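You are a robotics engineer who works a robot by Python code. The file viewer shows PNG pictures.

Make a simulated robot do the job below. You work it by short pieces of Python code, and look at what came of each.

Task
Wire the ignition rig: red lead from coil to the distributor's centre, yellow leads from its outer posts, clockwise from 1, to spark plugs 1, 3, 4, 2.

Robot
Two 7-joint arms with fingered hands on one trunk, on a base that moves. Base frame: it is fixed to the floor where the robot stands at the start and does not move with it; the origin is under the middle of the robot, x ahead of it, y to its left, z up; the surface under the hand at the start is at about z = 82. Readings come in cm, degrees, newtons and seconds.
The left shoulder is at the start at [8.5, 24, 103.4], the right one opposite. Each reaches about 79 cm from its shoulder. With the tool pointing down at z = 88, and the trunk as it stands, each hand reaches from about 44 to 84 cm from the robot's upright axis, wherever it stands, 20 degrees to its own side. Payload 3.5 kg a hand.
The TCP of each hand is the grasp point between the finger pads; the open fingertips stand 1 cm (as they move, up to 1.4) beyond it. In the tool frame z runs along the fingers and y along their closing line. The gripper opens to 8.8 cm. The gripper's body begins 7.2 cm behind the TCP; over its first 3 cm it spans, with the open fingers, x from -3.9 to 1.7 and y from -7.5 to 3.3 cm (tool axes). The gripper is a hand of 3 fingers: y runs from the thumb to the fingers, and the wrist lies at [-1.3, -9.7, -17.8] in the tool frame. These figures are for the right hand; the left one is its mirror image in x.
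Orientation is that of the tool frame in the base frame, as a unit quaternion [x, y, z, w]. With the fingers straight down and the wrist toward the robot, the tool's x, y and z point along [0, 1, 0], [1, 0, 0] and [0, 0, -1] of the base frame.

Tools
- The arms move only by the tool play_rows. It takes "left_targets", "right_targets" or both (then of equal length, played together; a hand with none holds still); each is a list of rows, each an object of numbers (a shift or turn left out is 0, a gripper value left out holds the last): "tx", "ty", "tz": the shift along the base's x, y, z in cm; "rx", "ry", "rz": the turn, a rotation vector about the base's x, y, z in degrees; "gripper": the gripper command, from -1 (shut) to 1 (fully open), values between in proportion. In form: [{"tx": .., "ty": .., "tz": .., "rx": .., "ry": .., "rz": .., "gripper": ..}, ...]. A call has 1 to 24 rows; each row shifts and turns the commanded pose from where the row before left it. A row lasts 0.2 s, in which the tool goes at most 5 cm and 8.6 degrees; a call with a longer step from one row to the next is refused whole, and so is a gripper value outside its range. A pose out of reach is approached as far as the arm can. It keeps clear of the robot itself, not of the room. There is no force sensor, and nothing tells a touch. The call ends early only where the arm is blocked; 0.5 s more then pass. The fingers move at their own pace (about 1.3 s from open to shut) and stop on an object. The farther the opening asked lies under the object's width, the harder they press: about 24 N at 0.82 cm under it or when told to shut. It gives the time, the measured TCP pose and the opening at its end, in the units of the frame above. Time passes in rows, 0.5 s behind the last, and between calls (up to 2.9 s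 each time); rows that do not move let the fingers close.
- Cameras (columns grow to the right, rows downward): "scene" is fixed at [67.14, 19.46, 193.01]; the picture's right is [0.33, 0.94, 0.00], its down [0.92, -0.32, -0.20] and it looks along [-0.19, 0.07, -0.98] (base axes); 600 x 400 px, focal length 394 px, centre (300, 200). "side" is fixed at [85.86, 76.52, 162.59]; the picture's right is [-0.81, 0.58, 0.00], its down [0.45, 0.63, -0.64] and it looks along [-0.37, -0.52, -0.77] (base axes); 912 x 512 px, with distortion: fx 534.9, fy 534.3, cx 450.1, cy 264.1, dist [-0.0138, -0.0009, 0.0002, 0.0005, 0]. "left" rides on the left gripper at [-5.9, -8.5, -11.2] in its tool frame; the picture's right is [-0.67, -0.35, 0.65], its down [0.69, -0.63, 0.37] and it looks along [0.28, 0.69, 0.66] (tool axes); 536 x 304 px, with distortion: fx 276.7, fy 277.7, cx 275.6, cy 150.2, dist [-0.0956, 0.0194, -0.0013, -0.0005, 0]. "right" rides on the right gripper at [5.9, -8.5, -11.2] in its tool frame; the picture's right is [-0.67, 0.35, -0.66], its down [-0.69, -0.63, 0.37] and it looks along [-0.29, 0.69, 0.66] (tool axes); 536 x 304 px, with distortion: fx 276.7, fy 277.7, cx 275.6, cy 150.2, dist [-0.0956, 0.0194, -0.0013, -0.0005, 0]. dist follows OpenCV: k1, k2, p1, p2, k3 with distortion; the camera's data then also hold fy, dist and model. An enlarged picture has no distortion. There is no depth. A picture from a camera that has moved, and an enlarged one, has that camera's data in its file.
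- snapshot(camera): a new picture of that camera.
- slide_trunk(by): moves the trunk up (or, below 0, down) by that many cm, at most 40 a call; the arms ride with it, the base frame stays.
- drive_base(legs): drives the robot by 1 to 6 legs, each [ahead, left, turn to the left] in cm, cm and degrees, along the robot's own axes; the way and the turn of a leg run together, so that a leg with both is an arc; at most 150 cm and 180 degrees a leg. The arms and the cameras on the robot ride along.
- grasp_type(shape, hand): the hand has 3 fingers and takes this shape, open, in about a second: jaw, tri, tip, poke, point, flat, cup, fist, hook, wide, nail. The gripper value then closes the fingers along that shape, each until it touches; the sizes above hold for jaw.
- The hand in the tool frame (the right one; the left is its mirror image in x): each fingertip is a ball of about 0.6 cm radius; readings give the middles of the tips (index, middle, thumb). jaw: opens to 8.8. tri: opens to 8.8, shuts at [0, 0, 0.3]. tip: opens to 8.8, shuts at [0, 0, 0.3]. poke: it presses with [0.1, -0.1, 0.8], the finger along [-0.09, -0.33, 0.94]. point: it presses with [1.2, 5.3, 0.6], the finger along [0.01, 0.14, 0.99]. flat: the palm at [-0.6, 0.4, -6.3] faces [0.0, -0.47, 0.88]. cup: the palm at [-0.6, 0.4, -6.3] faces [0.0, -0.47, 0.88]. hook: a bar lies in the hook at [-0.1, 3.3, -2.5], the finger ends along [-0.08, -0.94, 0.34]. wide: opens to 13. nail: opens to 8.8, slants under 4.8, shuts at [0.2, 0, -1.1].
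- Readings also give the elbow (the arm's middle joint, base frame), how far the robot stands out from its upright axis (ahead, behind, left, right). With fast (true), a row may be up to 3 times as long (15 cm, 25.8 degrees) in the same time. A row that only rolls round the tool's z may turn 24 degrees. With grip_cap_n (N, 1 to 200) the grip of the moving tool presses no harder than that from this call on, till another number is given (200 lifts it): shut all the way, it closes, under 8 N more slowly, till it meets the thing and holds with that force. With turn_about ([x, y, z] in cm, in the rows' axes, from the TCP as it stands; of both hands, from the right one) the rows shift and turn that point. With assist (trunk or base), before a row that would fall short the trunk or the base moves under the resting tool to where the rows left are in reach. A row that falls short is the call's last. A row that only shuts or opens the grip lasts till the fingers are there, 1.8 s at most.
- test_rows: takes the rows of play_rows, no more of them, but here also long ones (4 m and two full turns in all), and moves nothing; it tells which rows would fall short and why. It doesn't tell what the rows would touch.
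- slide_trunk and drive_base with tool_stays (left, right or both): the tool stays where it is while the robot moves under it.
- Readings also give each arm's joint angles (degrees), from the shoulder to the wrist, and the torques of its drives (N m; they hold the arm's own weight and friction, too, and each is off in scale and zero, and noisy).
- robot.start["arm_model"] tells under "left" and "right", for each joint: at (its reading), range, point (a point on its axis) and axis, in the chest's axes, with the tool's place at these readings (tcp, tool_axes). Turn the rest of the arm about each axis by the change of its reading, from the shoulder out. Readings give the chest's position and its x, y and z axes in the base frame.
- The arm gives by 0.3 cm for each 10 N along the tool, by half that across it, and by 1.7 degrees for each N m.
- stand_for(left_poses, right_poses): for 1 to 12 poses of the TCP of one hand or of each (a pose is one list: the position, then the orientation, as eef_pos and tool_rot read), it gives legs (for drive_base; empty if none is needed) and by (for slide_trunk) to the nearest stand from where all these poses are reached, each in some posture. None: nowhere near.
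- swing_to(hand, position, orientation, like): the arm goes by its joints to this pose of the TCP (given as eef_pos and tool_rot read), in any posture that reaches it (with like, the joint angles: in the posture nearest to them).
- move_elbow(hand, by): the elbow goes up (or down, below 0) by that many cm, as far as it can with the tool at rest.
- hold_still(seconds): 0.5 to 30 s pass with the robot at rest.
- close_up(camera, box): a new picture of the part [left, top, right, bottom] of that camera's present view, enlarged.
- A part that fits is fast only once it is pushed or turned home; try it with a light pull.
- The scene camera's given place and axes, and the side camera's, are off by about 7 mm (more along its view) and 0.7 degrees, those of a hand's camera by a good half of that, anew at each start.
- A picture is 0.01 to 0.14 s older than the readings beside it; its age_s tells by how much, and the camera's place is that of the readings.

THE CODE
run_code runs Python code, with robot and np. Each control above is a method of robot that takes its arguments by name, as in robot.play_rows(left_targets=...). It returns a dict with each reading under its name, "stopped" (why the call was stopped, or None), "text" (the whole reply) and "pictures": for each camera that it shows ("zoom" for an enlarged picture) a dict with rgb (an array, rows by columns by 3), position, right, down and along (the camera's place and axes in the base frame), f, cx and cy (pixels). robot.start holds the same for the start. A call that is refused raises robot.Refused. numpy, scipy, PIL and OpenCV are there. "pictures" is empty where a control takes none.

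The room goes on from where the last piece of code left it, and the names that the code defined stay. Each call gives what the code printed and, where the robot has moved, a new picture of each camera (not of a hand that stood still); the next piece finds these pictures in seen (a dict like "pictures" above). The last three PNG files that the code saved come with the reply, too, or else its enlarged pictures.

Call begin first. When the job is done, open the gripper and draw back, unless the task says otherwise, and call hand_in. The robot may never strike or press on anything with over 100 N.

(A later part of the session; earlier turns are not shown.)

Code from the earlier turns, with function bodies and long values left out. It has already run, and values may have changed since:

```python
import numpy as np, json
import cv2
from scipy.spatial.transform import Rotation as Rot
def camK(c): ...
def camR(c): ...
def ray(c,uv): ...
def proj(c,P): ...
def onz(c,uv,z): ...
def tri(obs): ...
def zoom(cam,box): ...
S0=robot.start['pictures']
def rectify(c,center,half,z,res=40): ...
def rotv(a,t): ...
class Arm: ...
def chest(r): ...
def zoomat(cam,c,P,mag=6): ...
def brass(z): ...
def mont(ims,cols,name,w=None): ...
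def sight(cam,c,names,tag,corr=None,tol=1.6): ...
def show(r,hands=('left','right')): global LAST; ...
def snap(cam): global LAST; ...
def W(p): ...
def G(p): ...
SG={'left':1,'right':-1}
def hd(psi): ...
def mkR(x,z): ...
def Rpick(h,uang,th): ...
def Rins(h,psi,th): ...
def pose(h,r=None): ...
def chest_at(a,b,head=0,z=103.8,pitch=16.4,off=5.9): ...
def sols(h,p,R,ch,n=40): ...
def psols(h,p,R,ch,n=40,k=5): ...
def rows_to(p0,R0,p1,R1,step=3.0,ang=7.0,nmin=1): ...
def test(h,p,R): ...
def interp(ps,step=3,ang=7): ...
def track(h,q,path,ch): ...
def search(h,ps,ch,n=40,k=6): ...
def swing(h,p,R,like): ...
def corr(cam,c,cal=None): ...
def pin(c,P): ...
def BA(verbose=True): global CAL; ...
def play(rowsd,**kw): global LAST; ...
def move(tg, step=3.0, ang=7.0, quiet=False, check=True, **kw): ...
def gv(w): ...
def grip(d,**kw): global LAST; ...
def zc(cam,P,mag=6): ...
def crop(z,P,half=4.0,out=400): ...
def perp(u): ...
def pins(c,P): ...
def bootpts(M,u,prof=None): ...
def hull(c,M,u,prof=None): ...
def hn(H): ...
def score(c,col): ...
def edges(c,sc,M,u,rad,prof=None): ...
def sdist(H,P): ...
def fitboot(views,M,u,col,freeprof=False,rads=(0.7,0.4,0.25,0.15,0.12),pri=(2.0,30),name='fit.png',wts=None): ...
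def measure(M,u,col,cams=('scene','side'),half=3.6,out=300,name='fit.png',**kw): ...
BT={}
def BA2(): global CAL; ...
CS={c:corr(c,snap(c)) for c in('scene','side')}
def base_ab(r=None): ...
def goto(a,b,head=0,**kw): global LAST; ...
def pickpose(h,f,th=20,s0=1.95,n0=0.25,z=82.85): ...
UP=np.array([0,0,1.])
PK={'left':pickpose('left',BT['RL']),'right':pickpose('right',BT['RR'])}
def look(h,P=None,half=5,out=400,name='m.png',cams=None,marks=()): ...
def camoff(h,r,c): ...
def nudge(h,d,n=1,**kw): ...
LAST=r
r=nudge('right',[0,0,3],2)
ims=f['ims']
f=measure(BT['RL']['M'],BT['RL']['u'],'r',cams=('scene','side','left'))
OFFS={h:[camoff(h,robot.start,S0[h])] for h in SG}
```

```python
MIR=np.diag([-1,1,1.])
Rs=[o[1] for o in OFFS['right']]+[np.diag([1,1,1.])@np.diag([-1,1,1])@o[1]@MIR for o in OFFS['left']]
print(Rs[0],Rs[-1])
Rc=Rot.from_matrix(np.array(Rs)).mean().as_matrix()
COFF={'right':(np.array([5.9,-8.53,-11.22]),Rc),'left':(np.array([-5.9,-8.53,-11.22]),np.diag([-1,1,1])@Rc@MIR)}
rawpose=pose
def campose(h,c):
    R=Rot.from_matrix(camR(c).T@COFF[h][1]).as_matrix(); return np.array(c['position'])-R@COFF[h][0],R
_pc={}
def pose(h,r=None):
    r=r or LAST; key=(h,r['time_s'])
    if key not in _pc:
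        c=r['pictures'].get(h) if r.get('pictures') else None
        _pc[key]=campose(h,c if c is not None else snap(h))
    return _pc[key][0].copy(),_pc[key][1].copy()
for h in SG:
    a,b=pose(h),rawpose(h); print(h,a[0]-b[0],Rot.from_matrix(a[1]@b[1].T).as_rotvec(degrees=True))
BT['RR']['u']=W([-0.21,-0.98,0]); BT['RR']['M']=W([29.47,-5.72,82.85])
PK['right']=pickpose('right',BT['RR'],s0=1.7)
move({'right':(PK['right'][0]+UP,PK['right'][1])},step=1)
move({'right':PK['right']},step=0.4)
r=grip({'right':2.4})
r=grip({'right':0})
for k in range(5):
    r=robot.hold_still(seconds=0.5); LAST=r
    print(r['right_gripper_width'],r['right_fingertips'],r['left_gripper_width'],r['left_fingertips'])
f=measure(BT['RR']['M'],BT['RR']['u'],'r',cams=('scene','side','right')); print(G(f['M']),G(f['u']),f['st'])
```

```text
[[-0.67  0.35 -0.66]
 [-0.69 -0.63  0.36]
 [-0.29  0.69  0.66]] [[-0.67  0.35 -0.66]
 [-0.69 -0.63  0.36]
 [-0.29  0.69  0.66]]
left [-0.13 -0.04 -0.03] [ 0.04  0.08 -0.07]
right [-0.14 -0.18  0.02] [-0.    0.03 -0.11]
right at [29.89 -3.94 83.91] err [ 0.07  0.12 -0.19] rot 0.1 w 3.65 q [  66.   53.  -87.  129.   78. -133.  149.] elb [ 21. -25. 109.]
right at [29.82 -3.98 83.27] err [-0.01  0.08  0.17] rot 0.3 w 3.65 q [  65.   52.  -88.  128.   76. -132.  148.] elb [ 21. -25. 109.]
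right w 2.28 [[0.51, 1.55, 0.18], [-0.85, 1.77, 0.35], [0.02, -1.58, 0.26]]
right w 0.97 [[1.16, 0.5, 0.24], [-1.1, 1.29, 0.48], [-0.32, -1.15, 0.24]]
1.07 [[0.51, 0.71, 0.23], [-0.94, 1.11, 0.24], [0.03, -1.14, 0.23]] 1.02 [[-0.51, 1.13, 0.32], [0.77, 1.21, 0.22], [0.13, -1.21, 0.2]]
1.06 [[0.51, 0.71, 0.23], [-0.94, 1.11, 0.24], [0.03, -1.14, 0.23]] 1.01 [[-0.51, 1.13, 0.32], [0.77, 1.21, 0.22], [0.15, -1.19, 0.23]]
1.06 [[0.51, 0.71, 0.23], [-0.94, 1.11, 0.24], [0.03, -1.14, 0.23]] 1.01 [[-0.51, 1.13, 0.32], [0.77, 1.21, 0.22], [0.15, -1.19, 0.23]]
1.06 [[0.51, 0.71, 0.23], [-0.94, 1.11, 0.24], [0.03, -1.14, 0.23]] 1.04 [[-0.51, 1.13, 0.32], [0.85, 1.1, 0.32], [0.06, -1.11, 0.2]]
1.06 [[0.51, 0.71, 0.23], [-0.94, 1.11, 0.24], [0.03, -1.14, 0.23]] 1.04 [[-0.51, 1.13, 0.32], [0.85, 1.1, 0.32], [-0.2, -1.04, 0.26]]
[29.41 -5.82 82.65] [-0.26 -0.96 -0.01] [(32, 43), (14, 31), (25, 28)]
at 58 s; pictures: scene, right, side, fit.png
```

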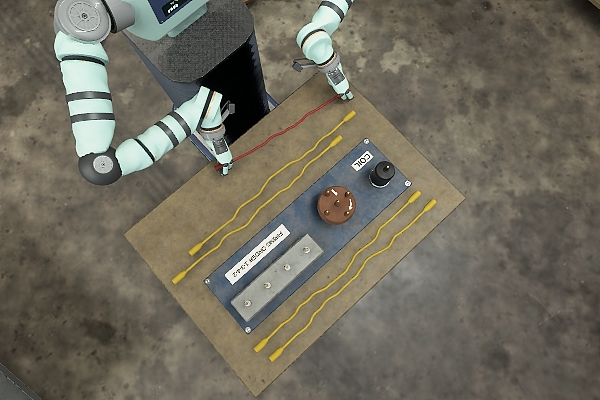

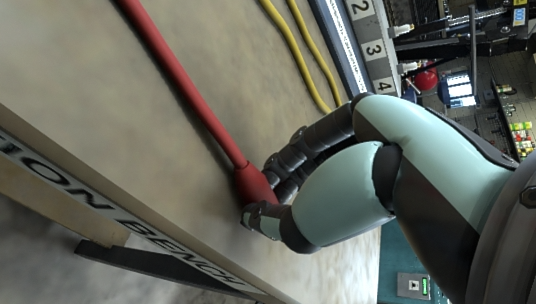

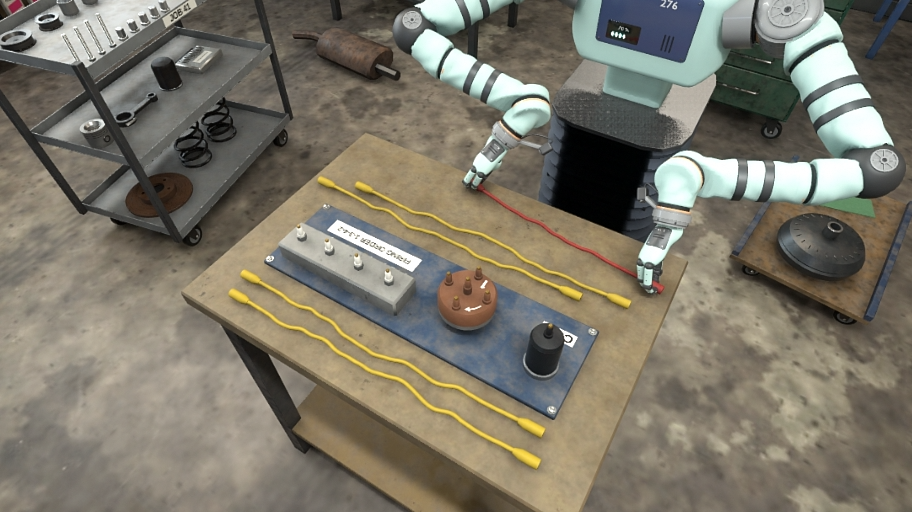

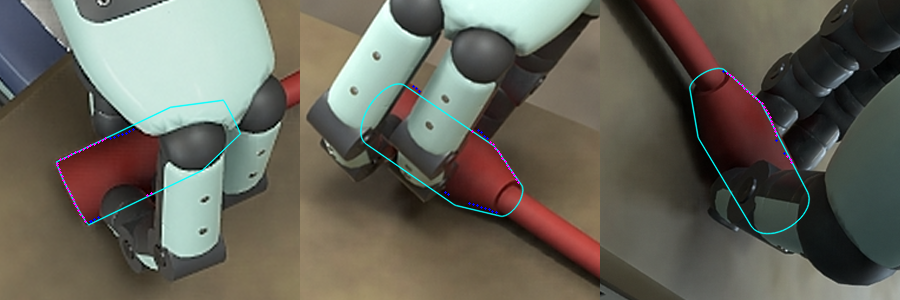

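```python
r=grip({'right':3.0})
move({'right':(PK['right'][0]+0.0*UP,PK['right'][1])},step=0.4)
r=grip({'right':2.4})
r=grip({'right':0},grip_cap_n=10)
for k in range(4):
    r=robot.hold_still(seconds=0.5); LAST=r
    print(r['right_gripper_width'],r['right_fingertips'],r['left_gripper_width'],r['left_fingertips'])
f=measure(BT['RR']['M'],BT['RR']['u'],'r',cams=('scene','side','right'),out=450); print(G(f['M']),G(f['u']),f['st']); print(G(pose('right')[0]))
```

```text
right w 3.29 [[0.54, 2.47, 0.28], [-0.89, 2.18, 0.32], [0.04, -2.21, 0.18]]
right at [29.86 -4.   83.35] err [0.03 0.05 0.25] rot 0.5 w 3.2 q [  65.   52.  -88.  128.   76. -132.  148.] elb [ 21. -25. 109.]
right w 2.11 [[0.53, 1.49, 0.32], [-0.89, 1.9, 0.43], [-0.05, -2.19, 0.29]]
right w 1.22 [[0.52, 1.26, 0.37], [-0.87, 1.2, 0.31], [-0.04, -1.18, 0.24]]
1.17 [[0.52, 1.26, 0.37], [-0.87, 1.2, 0.31], [-0.04, -1.18, 0.24]] 1.05 [[-0.51, 1.13, 0.32], [0.81, 1.1, 0.18], [0.06, -1.07, 0.22]]
1.17 [[0.52, 1.26, 0.37], [-0.87, 1.2, 0.31], [-0.04, -1.18, 0.24]] 1.05 [[-0.51, 1.13, 0.32], [0.81, 1.1, 0.18], [0.06, -1.07, 0.22]]
1.17 [[0.52, 1.26, 0.37], [-0.87, 1.2, 0.31], [-0.04, -1.18, 0.24]] 1.05 [[-0.51, 1.13, 0.32], [0.81, 1.1, 0.18], [0.06, -1.07, 0.22]]
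1.17 [[0.52, 1.26, 0.37], [-0.87, 1.2, 0.31], [-0.04, -1.18, 0.24]] 1.05 [[-0.51, 1.13, 0.32], [0.81, 1.1, 0.18], [0.06, -1.07, 0.22]]
[29.53 -5.78 82.79] [-0.22 -0.98 -0.  ] [(36, 47), (17, 36), (29, 33)]
[29.92 -3.97 83.34]
at 64 s; pictures: scene, side, fit.png
```

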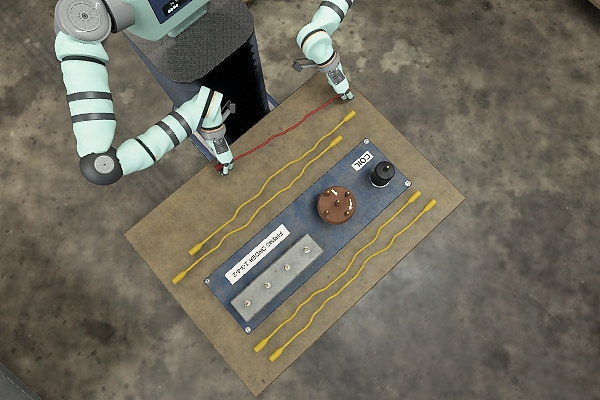

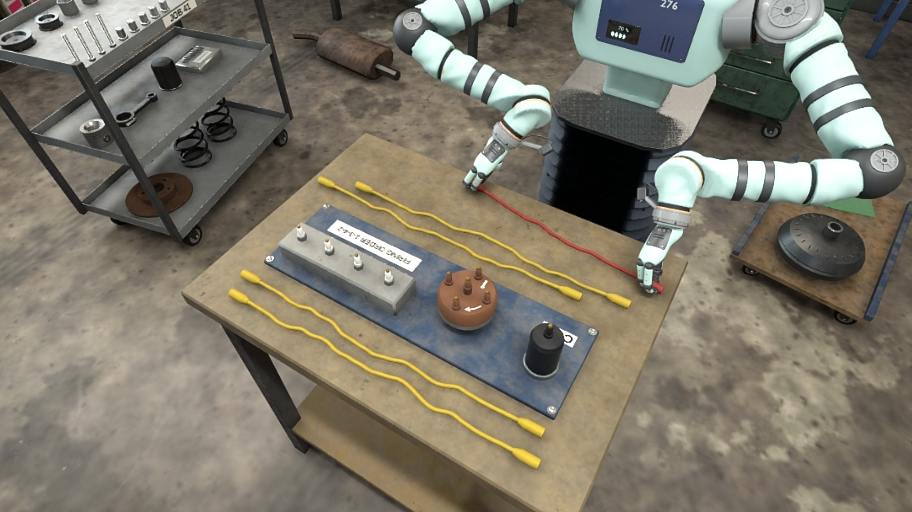

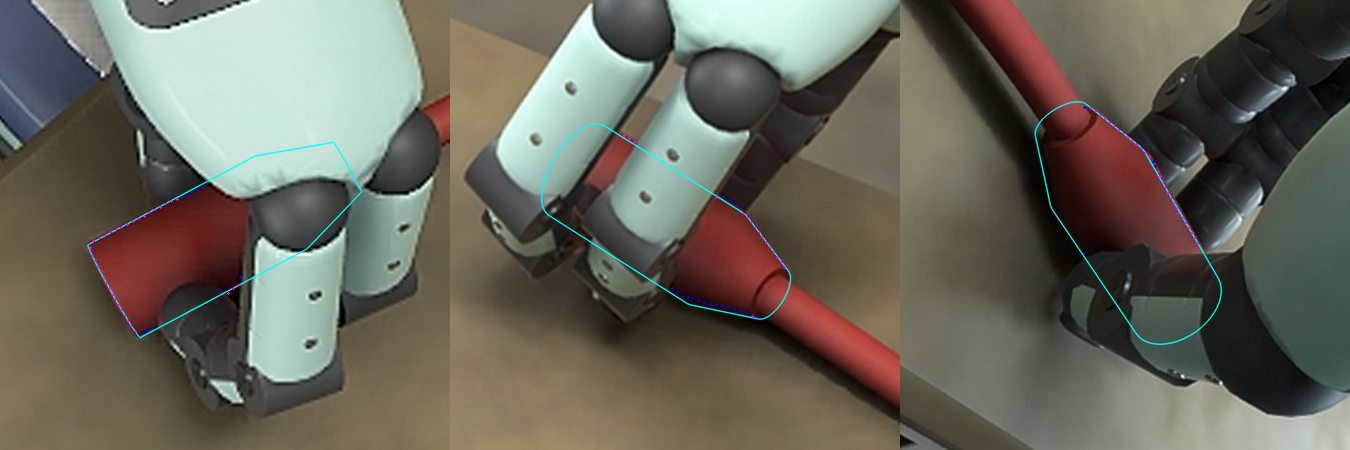

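```python
r=grip({'left':0},grip_cap_n=12)
tg={h:(pose(h)[0]+W([0.5,-SG[h]*0.7,4]),pose(h)[1]) for h in SG}
move(tg,step=0.8)
INH={}
def inhand(h,col='r',cams=None,name='fit.png',quiet=False,**kw):
    p,R=pose(h); m,u=INH[h]
    f=measure(p+R@m,R@u,col,cams=cams or('scene','side',h),name=name,**kw)
    m2,u2=R.T@(f['M']-p),R.T@f['u']
    if not quiet: print(h,'mouth',G(f['M']),'u',G(f['u']),'| in hand',m2,u2,'moved',(m2-m).round(2),'%.1f deg'%np.degrees(np.arccos(np.clip(u@u2,-1,1))),f['st'],'w',LAST[h+'_gripper_width'],LAST[h+'_fingertips'])
    INH[h]=(m2,u2); return f
def init_inh(h,th,s0,n0):
    t=np.radians(th); u=np.array([SG[h]*np.cos(t),0,np.sin(t)]); n=np.array([-SG[h]*np.sin(t),0,np.cos(t)]); INH[h]=(u*s0+n*n0,u)
init_inh('left',20,2.0,0.4); init_inh('right',20,1.8,0.5)
mont(inhand('left',name=None)['ims']+inhand('right',name=None)['ims'],3,'fit.png')
```

```text
left w 1.09 [[-0.41, 1.04, 0.26], [0.82, 1.16, 0.28], [0.04, -1.16, 0.19]]
left at [37.41 37.44 87.  ] err [ 0.18  0.28 -0.24] rot 0.2 w 1.15 q [  55.   58.  -65.  123.   58. -104.   94.] elb [ 17.  61. 108.]
right at [30.16 -3.31 86.89] err [-0.27 -0.03 -0.45] rot 0.4 w 1.08 q [  70.   53.  -86.  132.   86. -137.  152.] elb [ 22. -24. 111.]
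left mouth [37.62 39.53 86.61] u [0.1 1.  0. ] | in hand [ 1.84 -0.13  1.07] [ 0.94 -0.06  0.33] moved [ 0.1  -0.13  0.01] 3.7 deg [(20, 27), (48, 49), (32, 53)] w 1.15 [[-0.41, 1.04, 0.26], [0.86, 1.12, 0.32], [-0.22, -1.36, 0.33]]
right mouth [29.65 -5.05 86.42] u [-0.25 -0.97  0.01] | in hand [-1.54 -0.14  1.07] [-0.94 -0.04  0.33] moved [-0.02 -0.14 -0.02] 2.5 deg [(38, 47), (15, 37), (22, 41)] w 1.08 [[0.47, 1.14, 0.34], [-1.06, 1.11, 0.28], [-0.02, -1.29, 0.33]]
at 67 s; pictures: scene, right, left, side, fit.png
```

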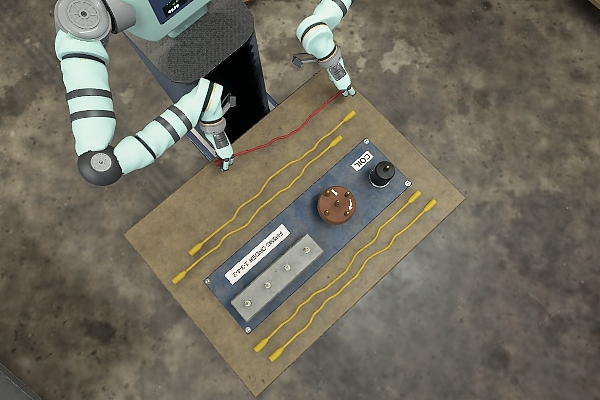

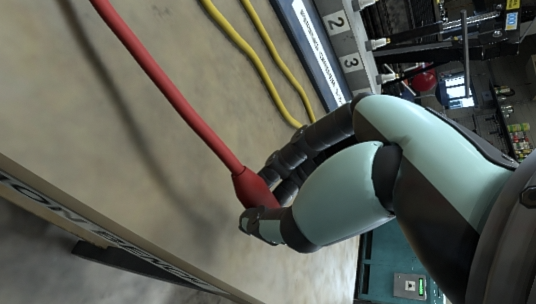

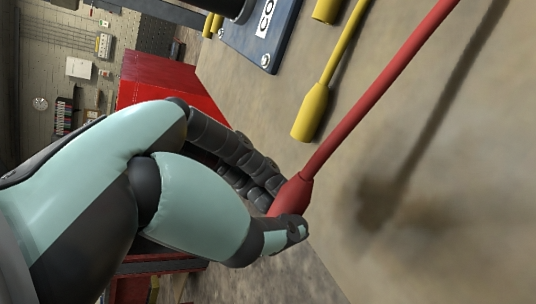

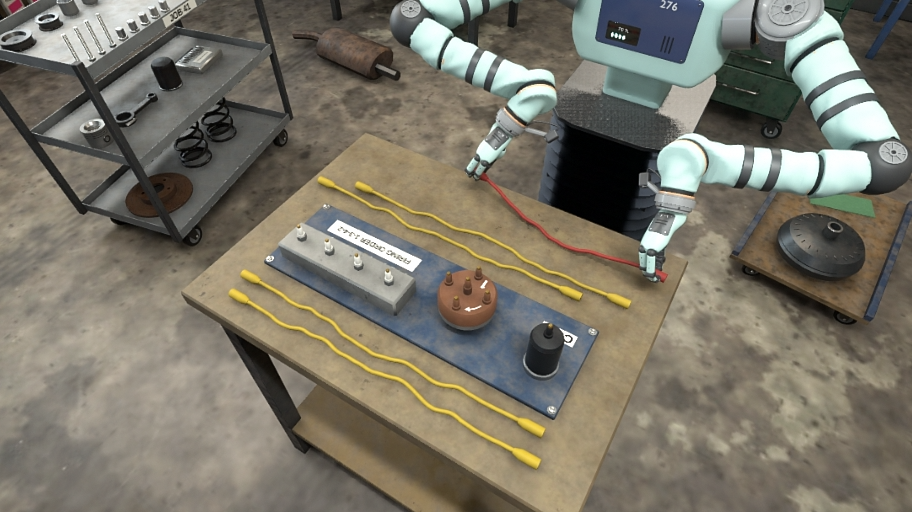

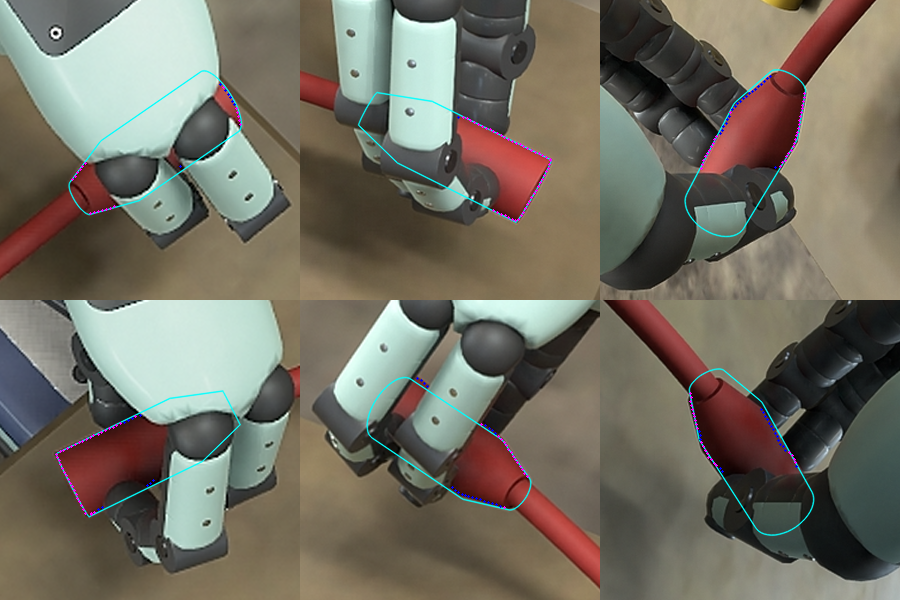

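```python
CMD={h:pose(h) for h in SG}
def applyrows(h,rows):
    p,R=CMD[h]
    for w in rows:
        p=p+np.array([w.get('tx',0),w.get('ty',0),w.get('tz',0)]); R=Rot.from_rotvec([w.get('rx',0),w.get('ry',0),w.get('rz',0)],degrees=True).as_matrix()@R
    CMD[h]=(p,R)
def resync(h=None):
    for k in ([h] if h else SG): CMD[k]=pose(k)
def move(tg,step=3.0,ang=7.0,quiet=False,check=True,nmin=1,**kw):
    n=max(len(rows_to(*CMD[h],*tg[h],step,ang,nmin)) for h in tg)
    rows={h:rows_to(*CMD[h],*tg[h],step,ang,nmin=n) for h in tg}
    if check:
        m=min(n,24); tr={h:rows_to(*CMD[h],*tg[h],99,99,nmin=m) for h in tg}
        t=robot.test_rows(**{h+'_targets':v for h,v in tr.items()})
        if 'every row is in reach' not in t['text']: print('TEST:',t['text']); raise RuntimeError('not in reach')
    r=play(rows,**kw)
    for h in tg:
        CMD[h]=(np.array(tg[h][0],float),tg[h][1]); p,R=pose(h); e=p-tg[h][0]
        if r['stopped']: resync(h)
        if not quiet or np.linalg.norm(e)>0.6: print(h,'at',G(p),'err',G(e),'rot %.1f'%np.degrees(Rot.from_matrix(R@tg[h][1].T).magnitude()),'w',r[h+'_gripper_width'],'q',np.round(r[h+'_joint angles']),'elb',G(r[h+'_elbow']).round(0))
    if r['stopped']: raise RuntimeError(r['stopped'])
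    return r
move({'left':(W([42,35,102]),Rpick('left',90,20)),'right':(W([40,1,102]),Rpick('right',-90,20))},step=2)
move({'left':(W([47,31,105]),Rins('left',-55,20)),'right':(W([47,7,105]),Rins('right',55,20))},step=2,ang=5)
mont(inhand('left',name=None)['ims']+inhand('right',name=None)['ims'],3,'fit.png')
```

```text
left at [ 42.1   34.81 101.93] err [ 0.1  -0.19 -0.07] rot 0.5 w 0.92 q [  79.   54.  -59.  115.   93. -128.  107.] elb [ 22.  57. 116.]
right at [ 39.93   1.21 101.98] err [-0.07  0.21 -0.02] rot 0.3 w 1.09 q [  86.   54.  -68.  119.   99. -130.  120.] elb [ 25. -22. 119.]
left at [ 47.09  30.82 105.1 ] err [ 0.09 -0.18  0.1 ] rot 0.5 w 0.01 q [ 35.  46. -25. 122.  33. -65. 138.] elb [12. 59. 99.]
right at [ 47.13   6.92 105.08] err [ 0.13 -0.08  0.08] rot 0.7 w 0.02 q [ 42.  45. -34. 123.  28. -72. 151.] elb [ 16. -25. 100.]
left mouth [41.55 38.22 80.65] u [-0.28 -0.24 -0.93] | in hand [26.14 -0.31 -0.22] [ 0.86 -0.37  0.36] moved [24.3  -0.18 -1.28] 18.2 deg [(44, 49), (0, 0), (0, 0)] w 0.01 [[-0.51, 0.29, 0.35], [0.91, 0.17, 0.17], [0.07, -0.06, 0.02]]
right mouth [ 47.89   7.54 103.22] u [ 0.04 -0.06 -1.  ] | in hand [-1.43  0.29  1.52] [-0.94  0.08  0.32] moved [0.11 0.43 0.45] 6.9 deg [(5, 5), (0, 0), (0, 0)] w 0.02 [[0.33, 0.36, 0.29], [-0.87, 0.22, 0.38], [-0.17, -0.26, 0.07]]
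at 75 s; pictures: scene, right, left, side, fit.png
```

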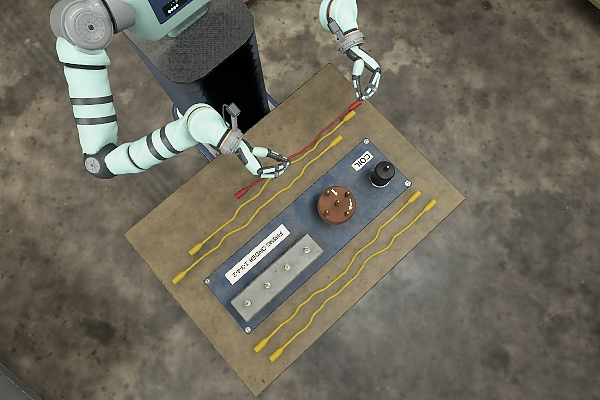

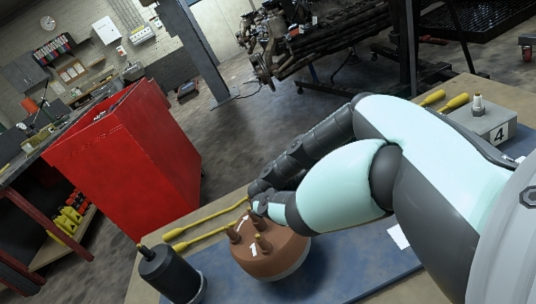

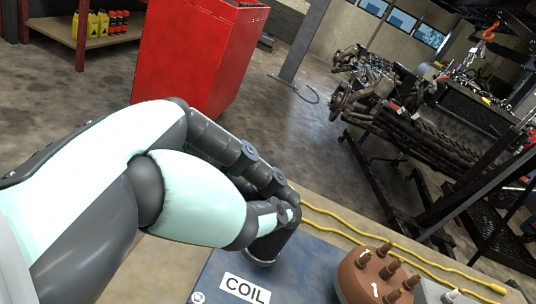

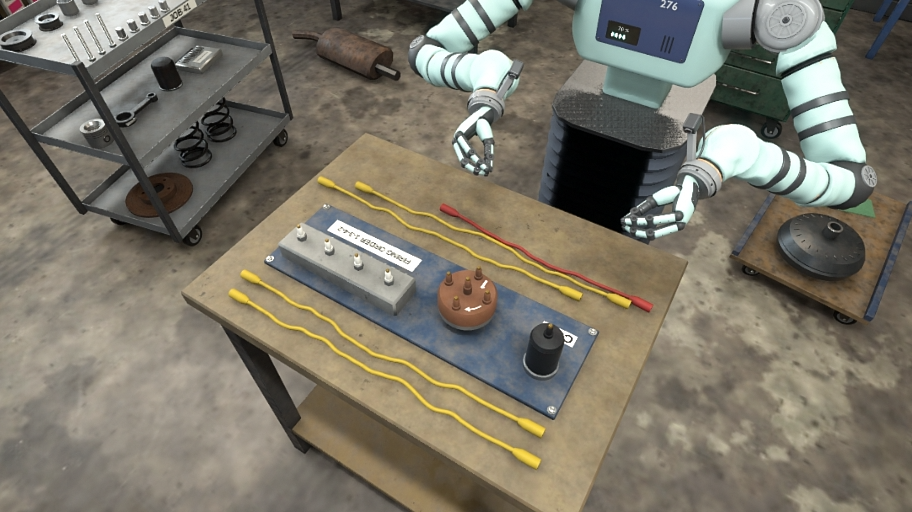

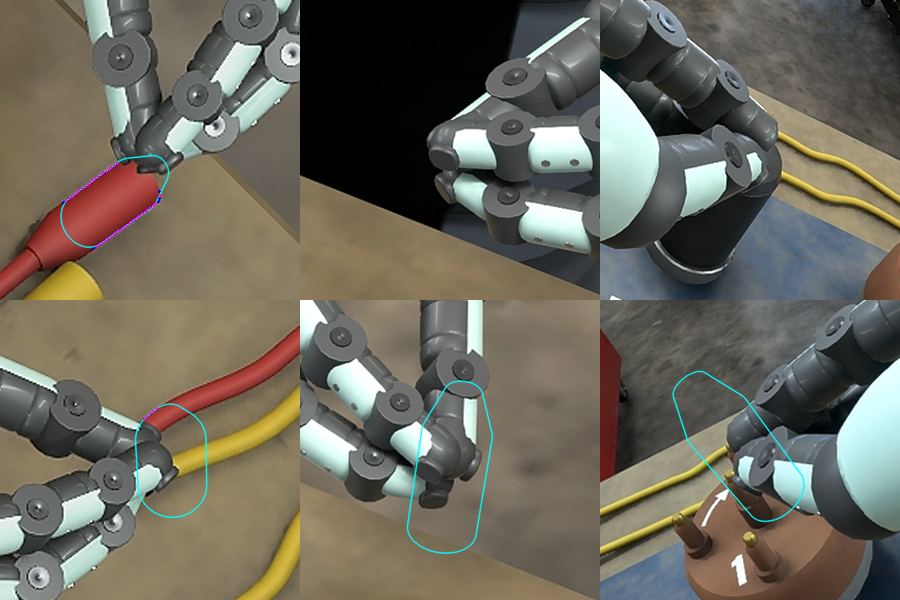

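```python
ims=[]
move({'left':(W([50,31,108]),Rins('left',-55,5)),'right':(W([52,7,108]),Rins('right',45,5))},quiet=True)
for sh in('jaw','tri','tip','nail'):
    r=robot.grasp_type(shape=sh,hand='right'); LAST=r
    r=grip({'right':1.5}); r=robot.hold_still(seconds=0.5); LAST=r; print(sh,r['right_gripper_width'],r['right_fingertips'])
    p,R=pose('right')
    ims.append(look('right',p-1.5*R[:,2],half=4.5,out=400,name=None))
mont([i[k] for k in range(3) for i in ims],4,'m.png')
```

```text
right w 1.58 [[0.55, 1.32, 0.32], [-0.91, 1.5, 0.29], [-0.06, -1.31, 0.23]]
jaw 1.58 [[0.48, 1.32, 0.42], [-0.91, 1.5, 0.29], [-0.02, -1.45, 0.16]]
right w 1.57 [[0.76, 1.31, 0.32], [-0.81, 1.29, 0.26], [0.01, -1.33, 0.23]]
tri 1.67 [[0.76, 1.31, 0.32], [-0.81, 1.29, 0.26], [-0.03, -1.46, 0.11]]
right w 1.41 [[0.13, 1.25, 0.42], [-0.78, -0.28, -4.06], [0.02, -1.3, 0.26]]
tip 1.38 [[0.13, 1.25, 0.42], [-0.78, -0.28, -4.06], [0.02, -1.3, 0.26]]
right w 1.46 [[0.18, 1.3, -1.06], [-0.68, -0.33, -3.99], [0.19, -1.36, -1.06]]
nail 1.44 [[0.18, 1.3, -1.06], [-0.68, -0.33, -3.99], [0.19, -1.36, -1.06]]
at 91 s; pictures: scene, right, left, side, m.png
```

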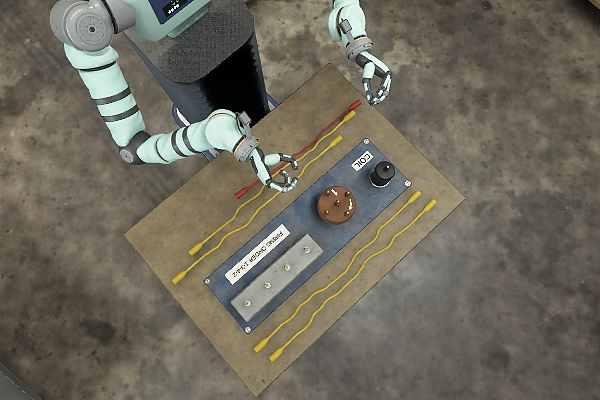

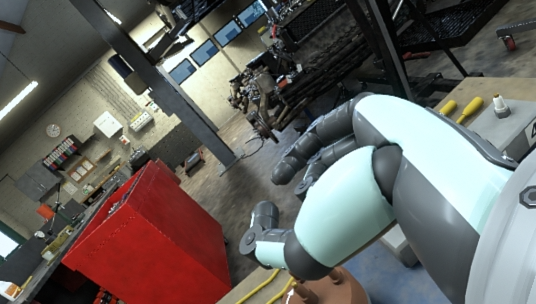

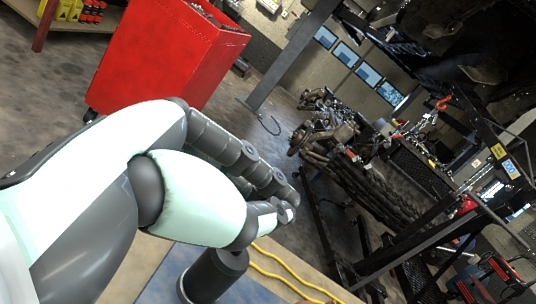

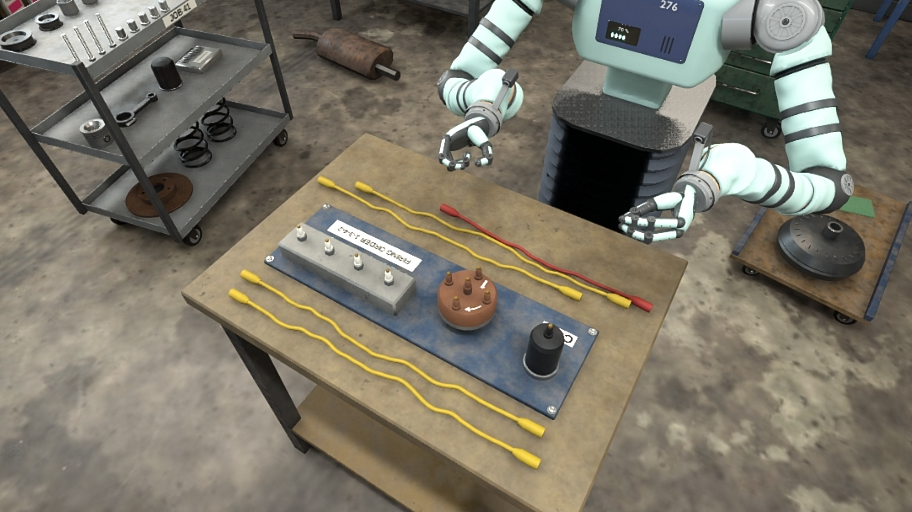

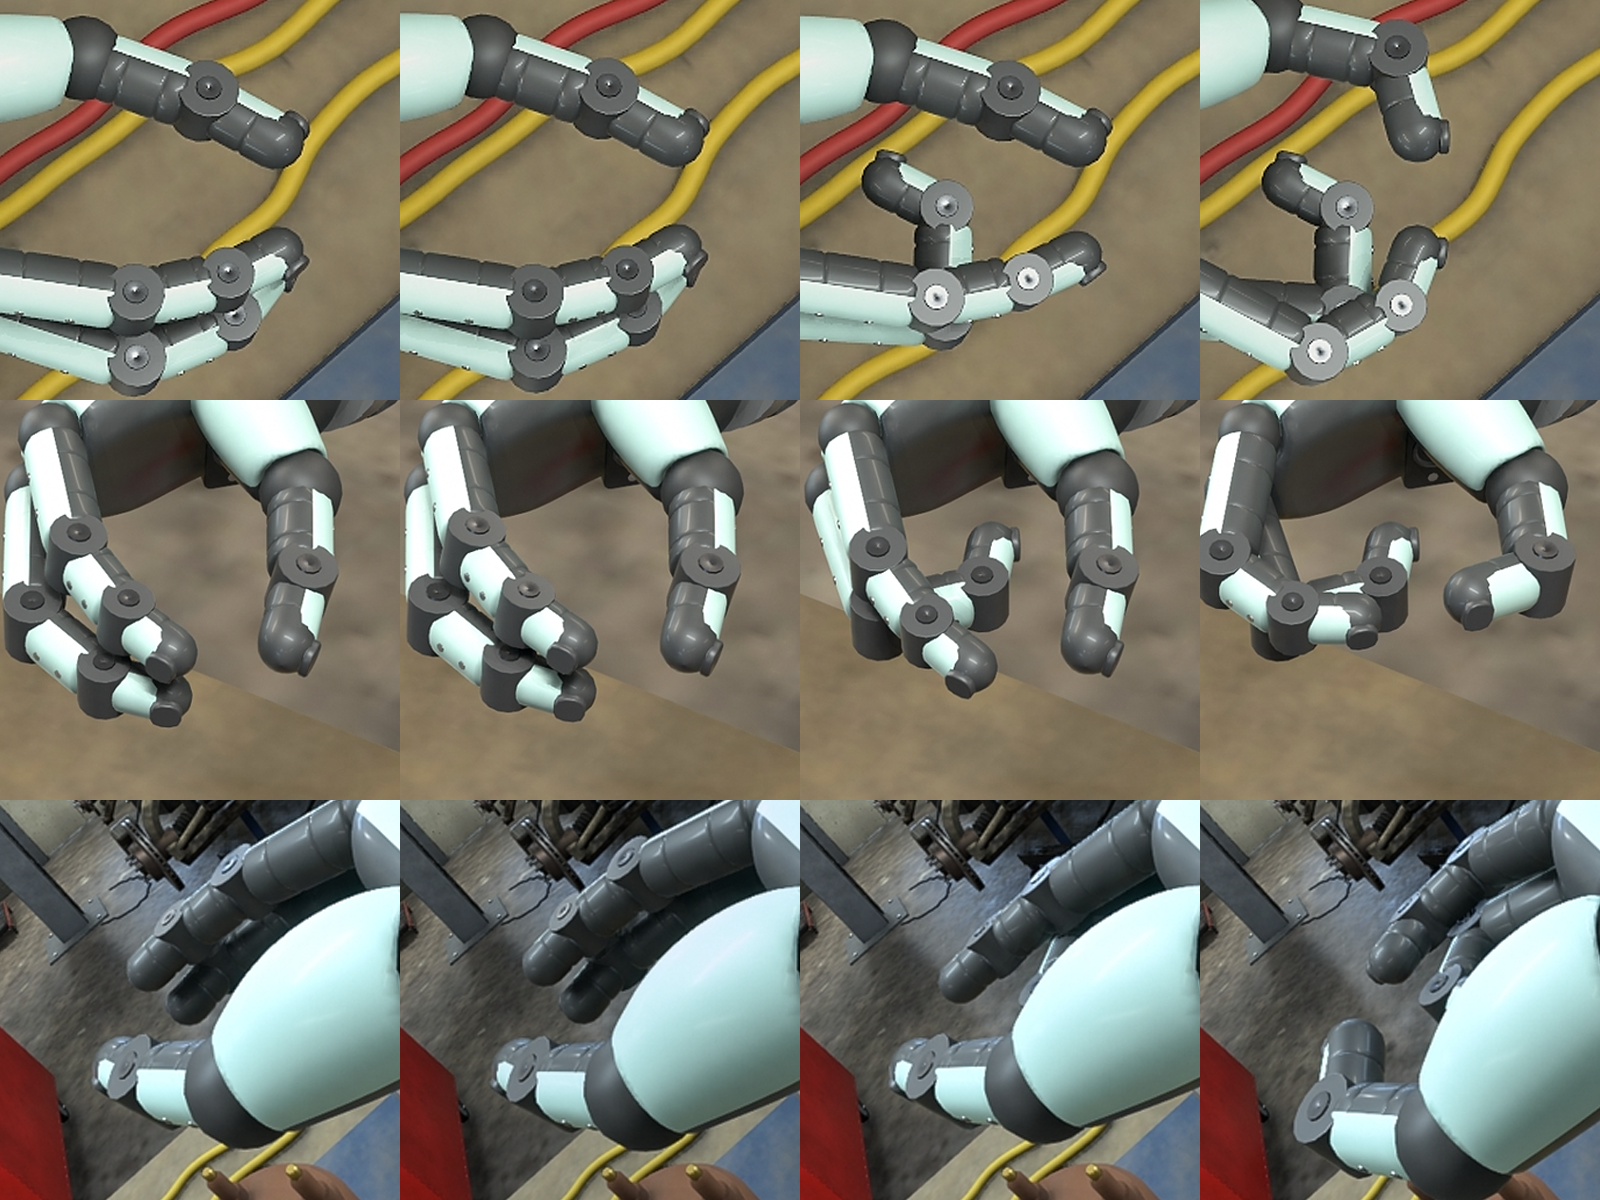

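```python
r=robot.grasp_type(shape='tri',hand='right'); r=robot.grasp_type(shape='tri',hand='left'); LAST=r
grip({'left':3.4,'right':3.4})
move({'left':(W([44,46,108]),Rpick('left',90,0)),'right':(W([42,-14,108]),Rpick('right',-90,0))},quiet=True)
ims=[]
for n,uv,a in [('RL',(361,102),95),('RR',(235,197),-100),('Y1L',(355,113),90)]:
    f=measure(onz(CS['scene'],uv,82.85),hd(a),'r' if n[0]=='R' else 'y',name=None,rads=(1.0,0.7,0.4,0.25,0.15,0.12),half=5); BT[n]=f; ims+=f['ims']
    print(n,G(f['M']),G(f['u']),f['st'])
mont(ims,6,'fit.png')
```

```text
left w 3.42 [[-0.68, 2.28, 0.38], [0.73, 2.23, 0.43], [0.06, -2.37, 0.24]]
right w 3.3 [[0.68, 2.28, 0.35], [-0.71, 2.3, 0.36], [0.04, -2.38, 0.38]]
RL [42.27 39.49 82.84] [ 0.08  1.   -0.  ] [(94, 102), (89, 100)]
RR [39.73 -6.76 82.82] [-0.09 -1.   -0.03] [(87, 102), (66, 98)]
Y1L [43.54 35.85 82.84] [0.01 1.   0.  ] [(99, 102), (105, 107)]
at 99 s; pictures: scene, right, left, side, fit.png
```

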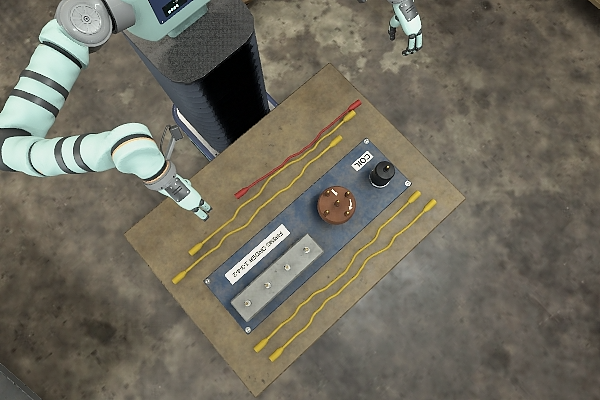

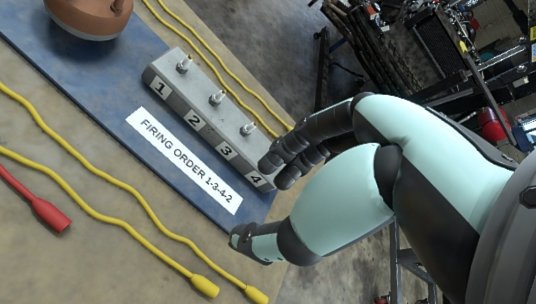

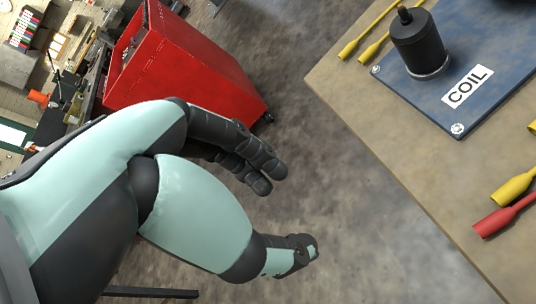

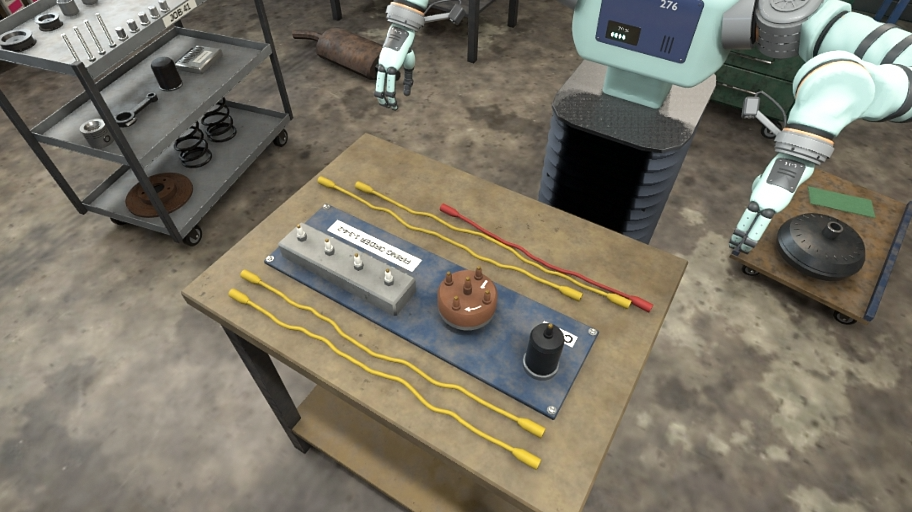

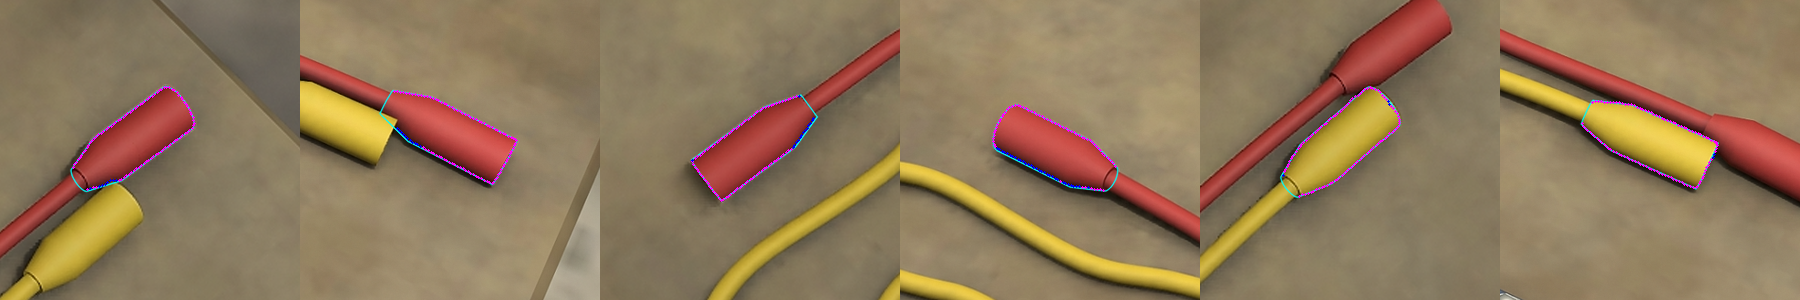

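```python
def settle(h,p,R,n=2,tol=0.06,mask=(1,1,1)):
    for k in range(n):
        pm,Rm=pose(h); e=(p-pm)*np.array(mask); w=Rot.from_matrix(R@Rm.T).as_rotvec()
        if np.linalg.norm(e)<tol and np.degrees(np.linalg.norm(w))<0.6: break
        pc,Rc=CMD[h]; move({h:(pc+e*0.9,Rot.from_rotvec(w*0.8).as_matrix()@Rc)},quiet=True,check=False)
    return G(pose(h)[0]-p)
h='right'
PK[h]=pickpose(h,BT['RR'],th=0,s0=1.7,n0=0.1)
grip({h:2.8})
move({h:(PK[h][0]+6*UP,PK[h][1])},quiet=True)
move({h:(PK[h][0]+1.5*UP,PK[h][1])},step=1.5)
print(settle(h,PK[h][0]+1.5*UP,PK[h][1]))
for dz in(0.9,0.2,0.15,0.15,0.15):
    move({h:(CMD[h][0]-dz*UP,CMD[h][1])},step=0.4,quiet=True,check=False); print(round(CMD[h][0][2],2),G(pose(h)[0]),LAST[h+'_fingertips'],LAST[h+'_joint torques'])
look(h,half=4)
```

```text
right w 2.91 [[0.64, 1.94, 0.34], [-0.67, 2.0, 0.22], [0.01, -2.08, 0.25]]
right at [39.89 -4.81 84.61] err [0.01 0.26 0.16] rot 0.7 w 2.92 q [ 44.  58. -52. 116.  56. -90.  99.] elb [ 15. -29. 104.]
[0.06 0.08 0.01]
83.5 [39.78 -5.02 83.6 ] [[0.64, 1.94, 0.34], [-0.67, 2.0, 0.22], [0.01, -2.08, 0.25]] [9.48, 5.49, 3.84, 1.94, -0.31, 0.19, 0.02]
83.3 [39.9  -5.1  83.44] [[0.64, 1.94, 0.34], [-0.67, 2.0, 0.22], [0.01, -2.08, 0.25]] [9.46, 5.48, 3.75, 1.8, -0.28, 0.21, 0.0]
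83.15 [39.81 -5.23 83.27] [[0.64, 1.94, 0.34], [-0.67, 2.0, 0.22], [0.01, -2.08, 0.25]] [9.43, 5.69, 3.79, 1.81, -0.31, 0.23, -0.02]
83.0 [39.81 -5.11 83.21] [[0.64, 1.94, 0.34], [-0.67, 2.0, 0.22], [0.01, -2.08, 0.25]] [10.15, 5.51, 3.7, 1.58, -0.27, 0.26, 0.0]
82.85 [39.77 -5.1  83.17] [[0.64, 1.94, 0.34], [-0.67, 2.0, 0.22], [0.01, -2.08, 0.25]] [9.3, 5.34, 3.61, 2.1, -0.31, 0.16, 0.01]
at 107 s; pictures: scene, right, side, m.png
```

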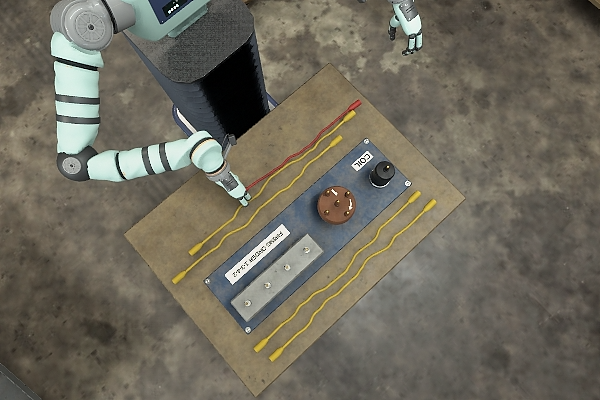

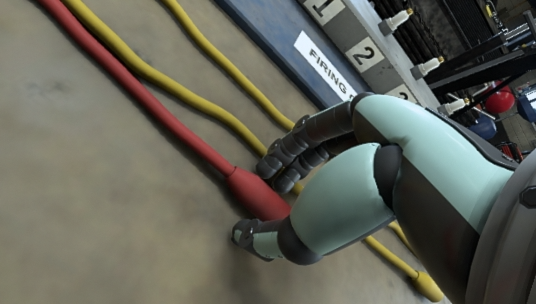

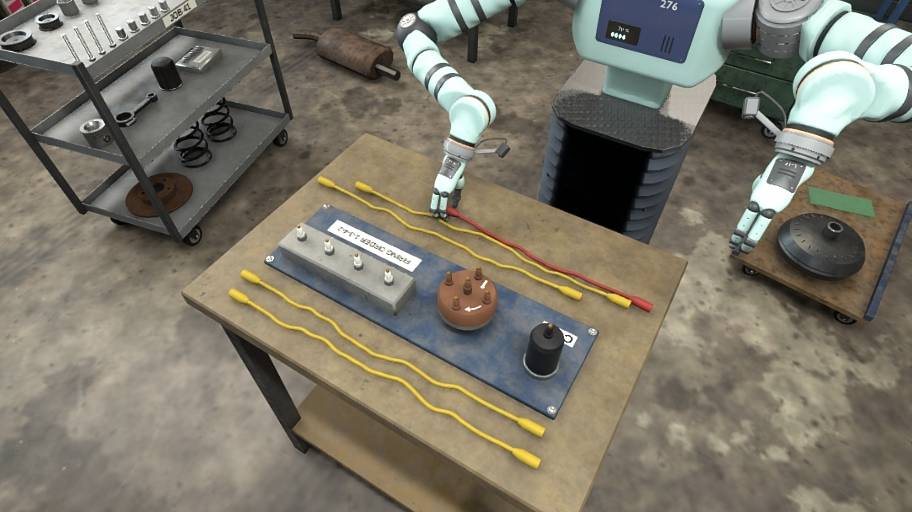

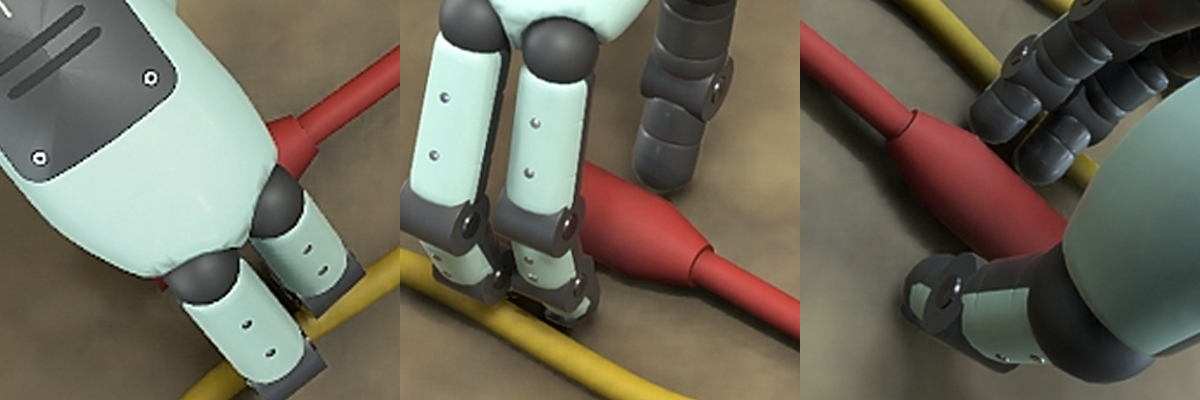

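```python
def overlay(h,half=3.5,out=500,cams=None):
    p,R=pose(h); ims=[]
    for cam in cams or('scene','side',h):
        z=crop(zc(cam,p,6 if cam in CS else 2),p,half,out); im=z['rgb'].copy()
        for t in LAST[h+'_fingertips']:
            uv,d=pin(z,p+R@t); cv2.circle(im,(int(uv[0]),int(uv[1])),int(0.6*z['f']/d),(255,0,255),1)
            q=p+R@t; q[2]=82; uv,d=pin(z,q); cv2.drawMarker(im,(int(uv[0]),int(uv[1])),(0,255,255),cv2.MARKER_CROSS,8)
        ims.append(im)
    return ims
mont(overlay('right'),3,'m.png')
print(rawpose('right')[0],pose('right')[0],G(pose('right')[1].T))
```

```text
[38.77 10.6  82.99] [38.65 10.67 83.17] [[ 0.09  1.    0.  ]
 [ 1.   -0.09  0.  ]
 [ 0.    0.   -1.  ]]
at 107 s; pictures: m.png
```

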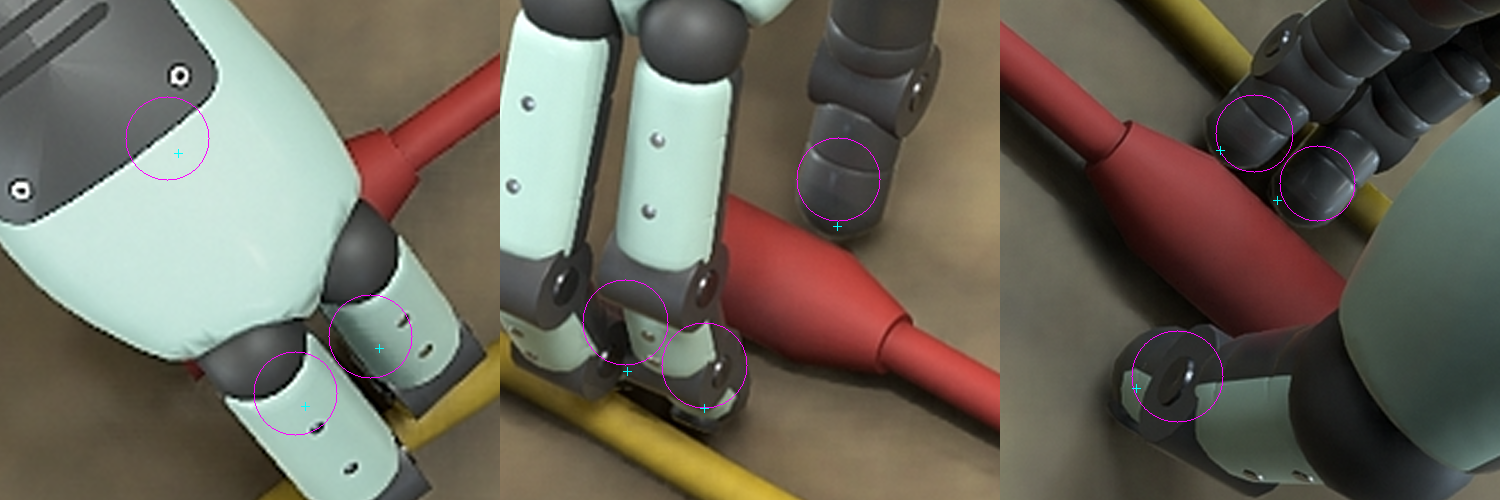

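```python
h='right'
move({h:(CMD[h][0]+0.2*UP,CMD[h][1])},step=0.4,quiet=True,check=False)
grip({h:0},grip_cap_n=15)
init_inh(h,0,1.7,0.3)
ims=inhand(h,name=None)['ims']
move({h:(CMD[h][0]+W([-0.5,0.5,2.5]),CMD[h][1])},step=0.6,quiet=True,check=False)
ims+=inhand(h,name=None)['ims']
for k in range(2):
    LAST=robot.hold_still(seconds=5); ims+=inhand(h,name=None)['ims']
mont(ims,6,'fit.png')
```

```text
right w 1.29 [[0.75, 1.12, 0.43], [-0.77, 1.04, 0.29], [-0.06, -1.28, 0.19]]
right mouth [39.58 -6.97 82.86] u [-0.09 -1.    0.01] | in hand [-1.81 -0.11  0.37] [-1.   -0.01 -0.01] moved [-0.11 -0.11  0.07] 0.9 deg [(4, 10), (38, 39), (47, 57)] w 1.29 [[0.75, 1.12, 0.43], [-0.77, 1.04, 0.29], [-0.06, -1.28, 0.19]]
right mouth [38.95 -6.48 85.51] u [-0.11 -0.99  0.06] | in hand [-1.68 -0.23  0.25] [-1.   -0.03 -0.06] moved [ 0.13 -0.12 -0.12] 2.6 deg [(4, 13), (39, 51), (32, 60)] w 1.14 [[0.65, 1.01, 0.42], [-0.86, 1.13, 0.31], [-0.06, -1.28, 0.19]]
right mouth [38.99 -6.55 85.46] u [-0.07 -1.    0.05] | in hand [-1.76 -0.19  0.29] [-1.    0.01 -0.05] moved [-0.07  0.04  0.04] 2.2 deg [(3, 11), (39, 46), (39, 59)] w 1.03 [[0.72, 1.04, 0.27], [-0.69, 1.04, 0.42], [-0.11, -1.36, 0.41]]
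right mouth [38.98 -6.55 85.48] u [-0.08 -1.    0.05] | in hand [-1.76 -0.2   0.26] [-1.    0.   -0.05] moved [-0.   -0.01 -0.03] 0.5 deg [(1, 12), (40, 47), (40, 59)] w 1.16 [[0.72, 1.04, 0.27], [-0.69, 1.04, 0.42], [-0.05, -1.31, 0.18]]
at 120 s; pictures: scene, right, side, fit.png
```

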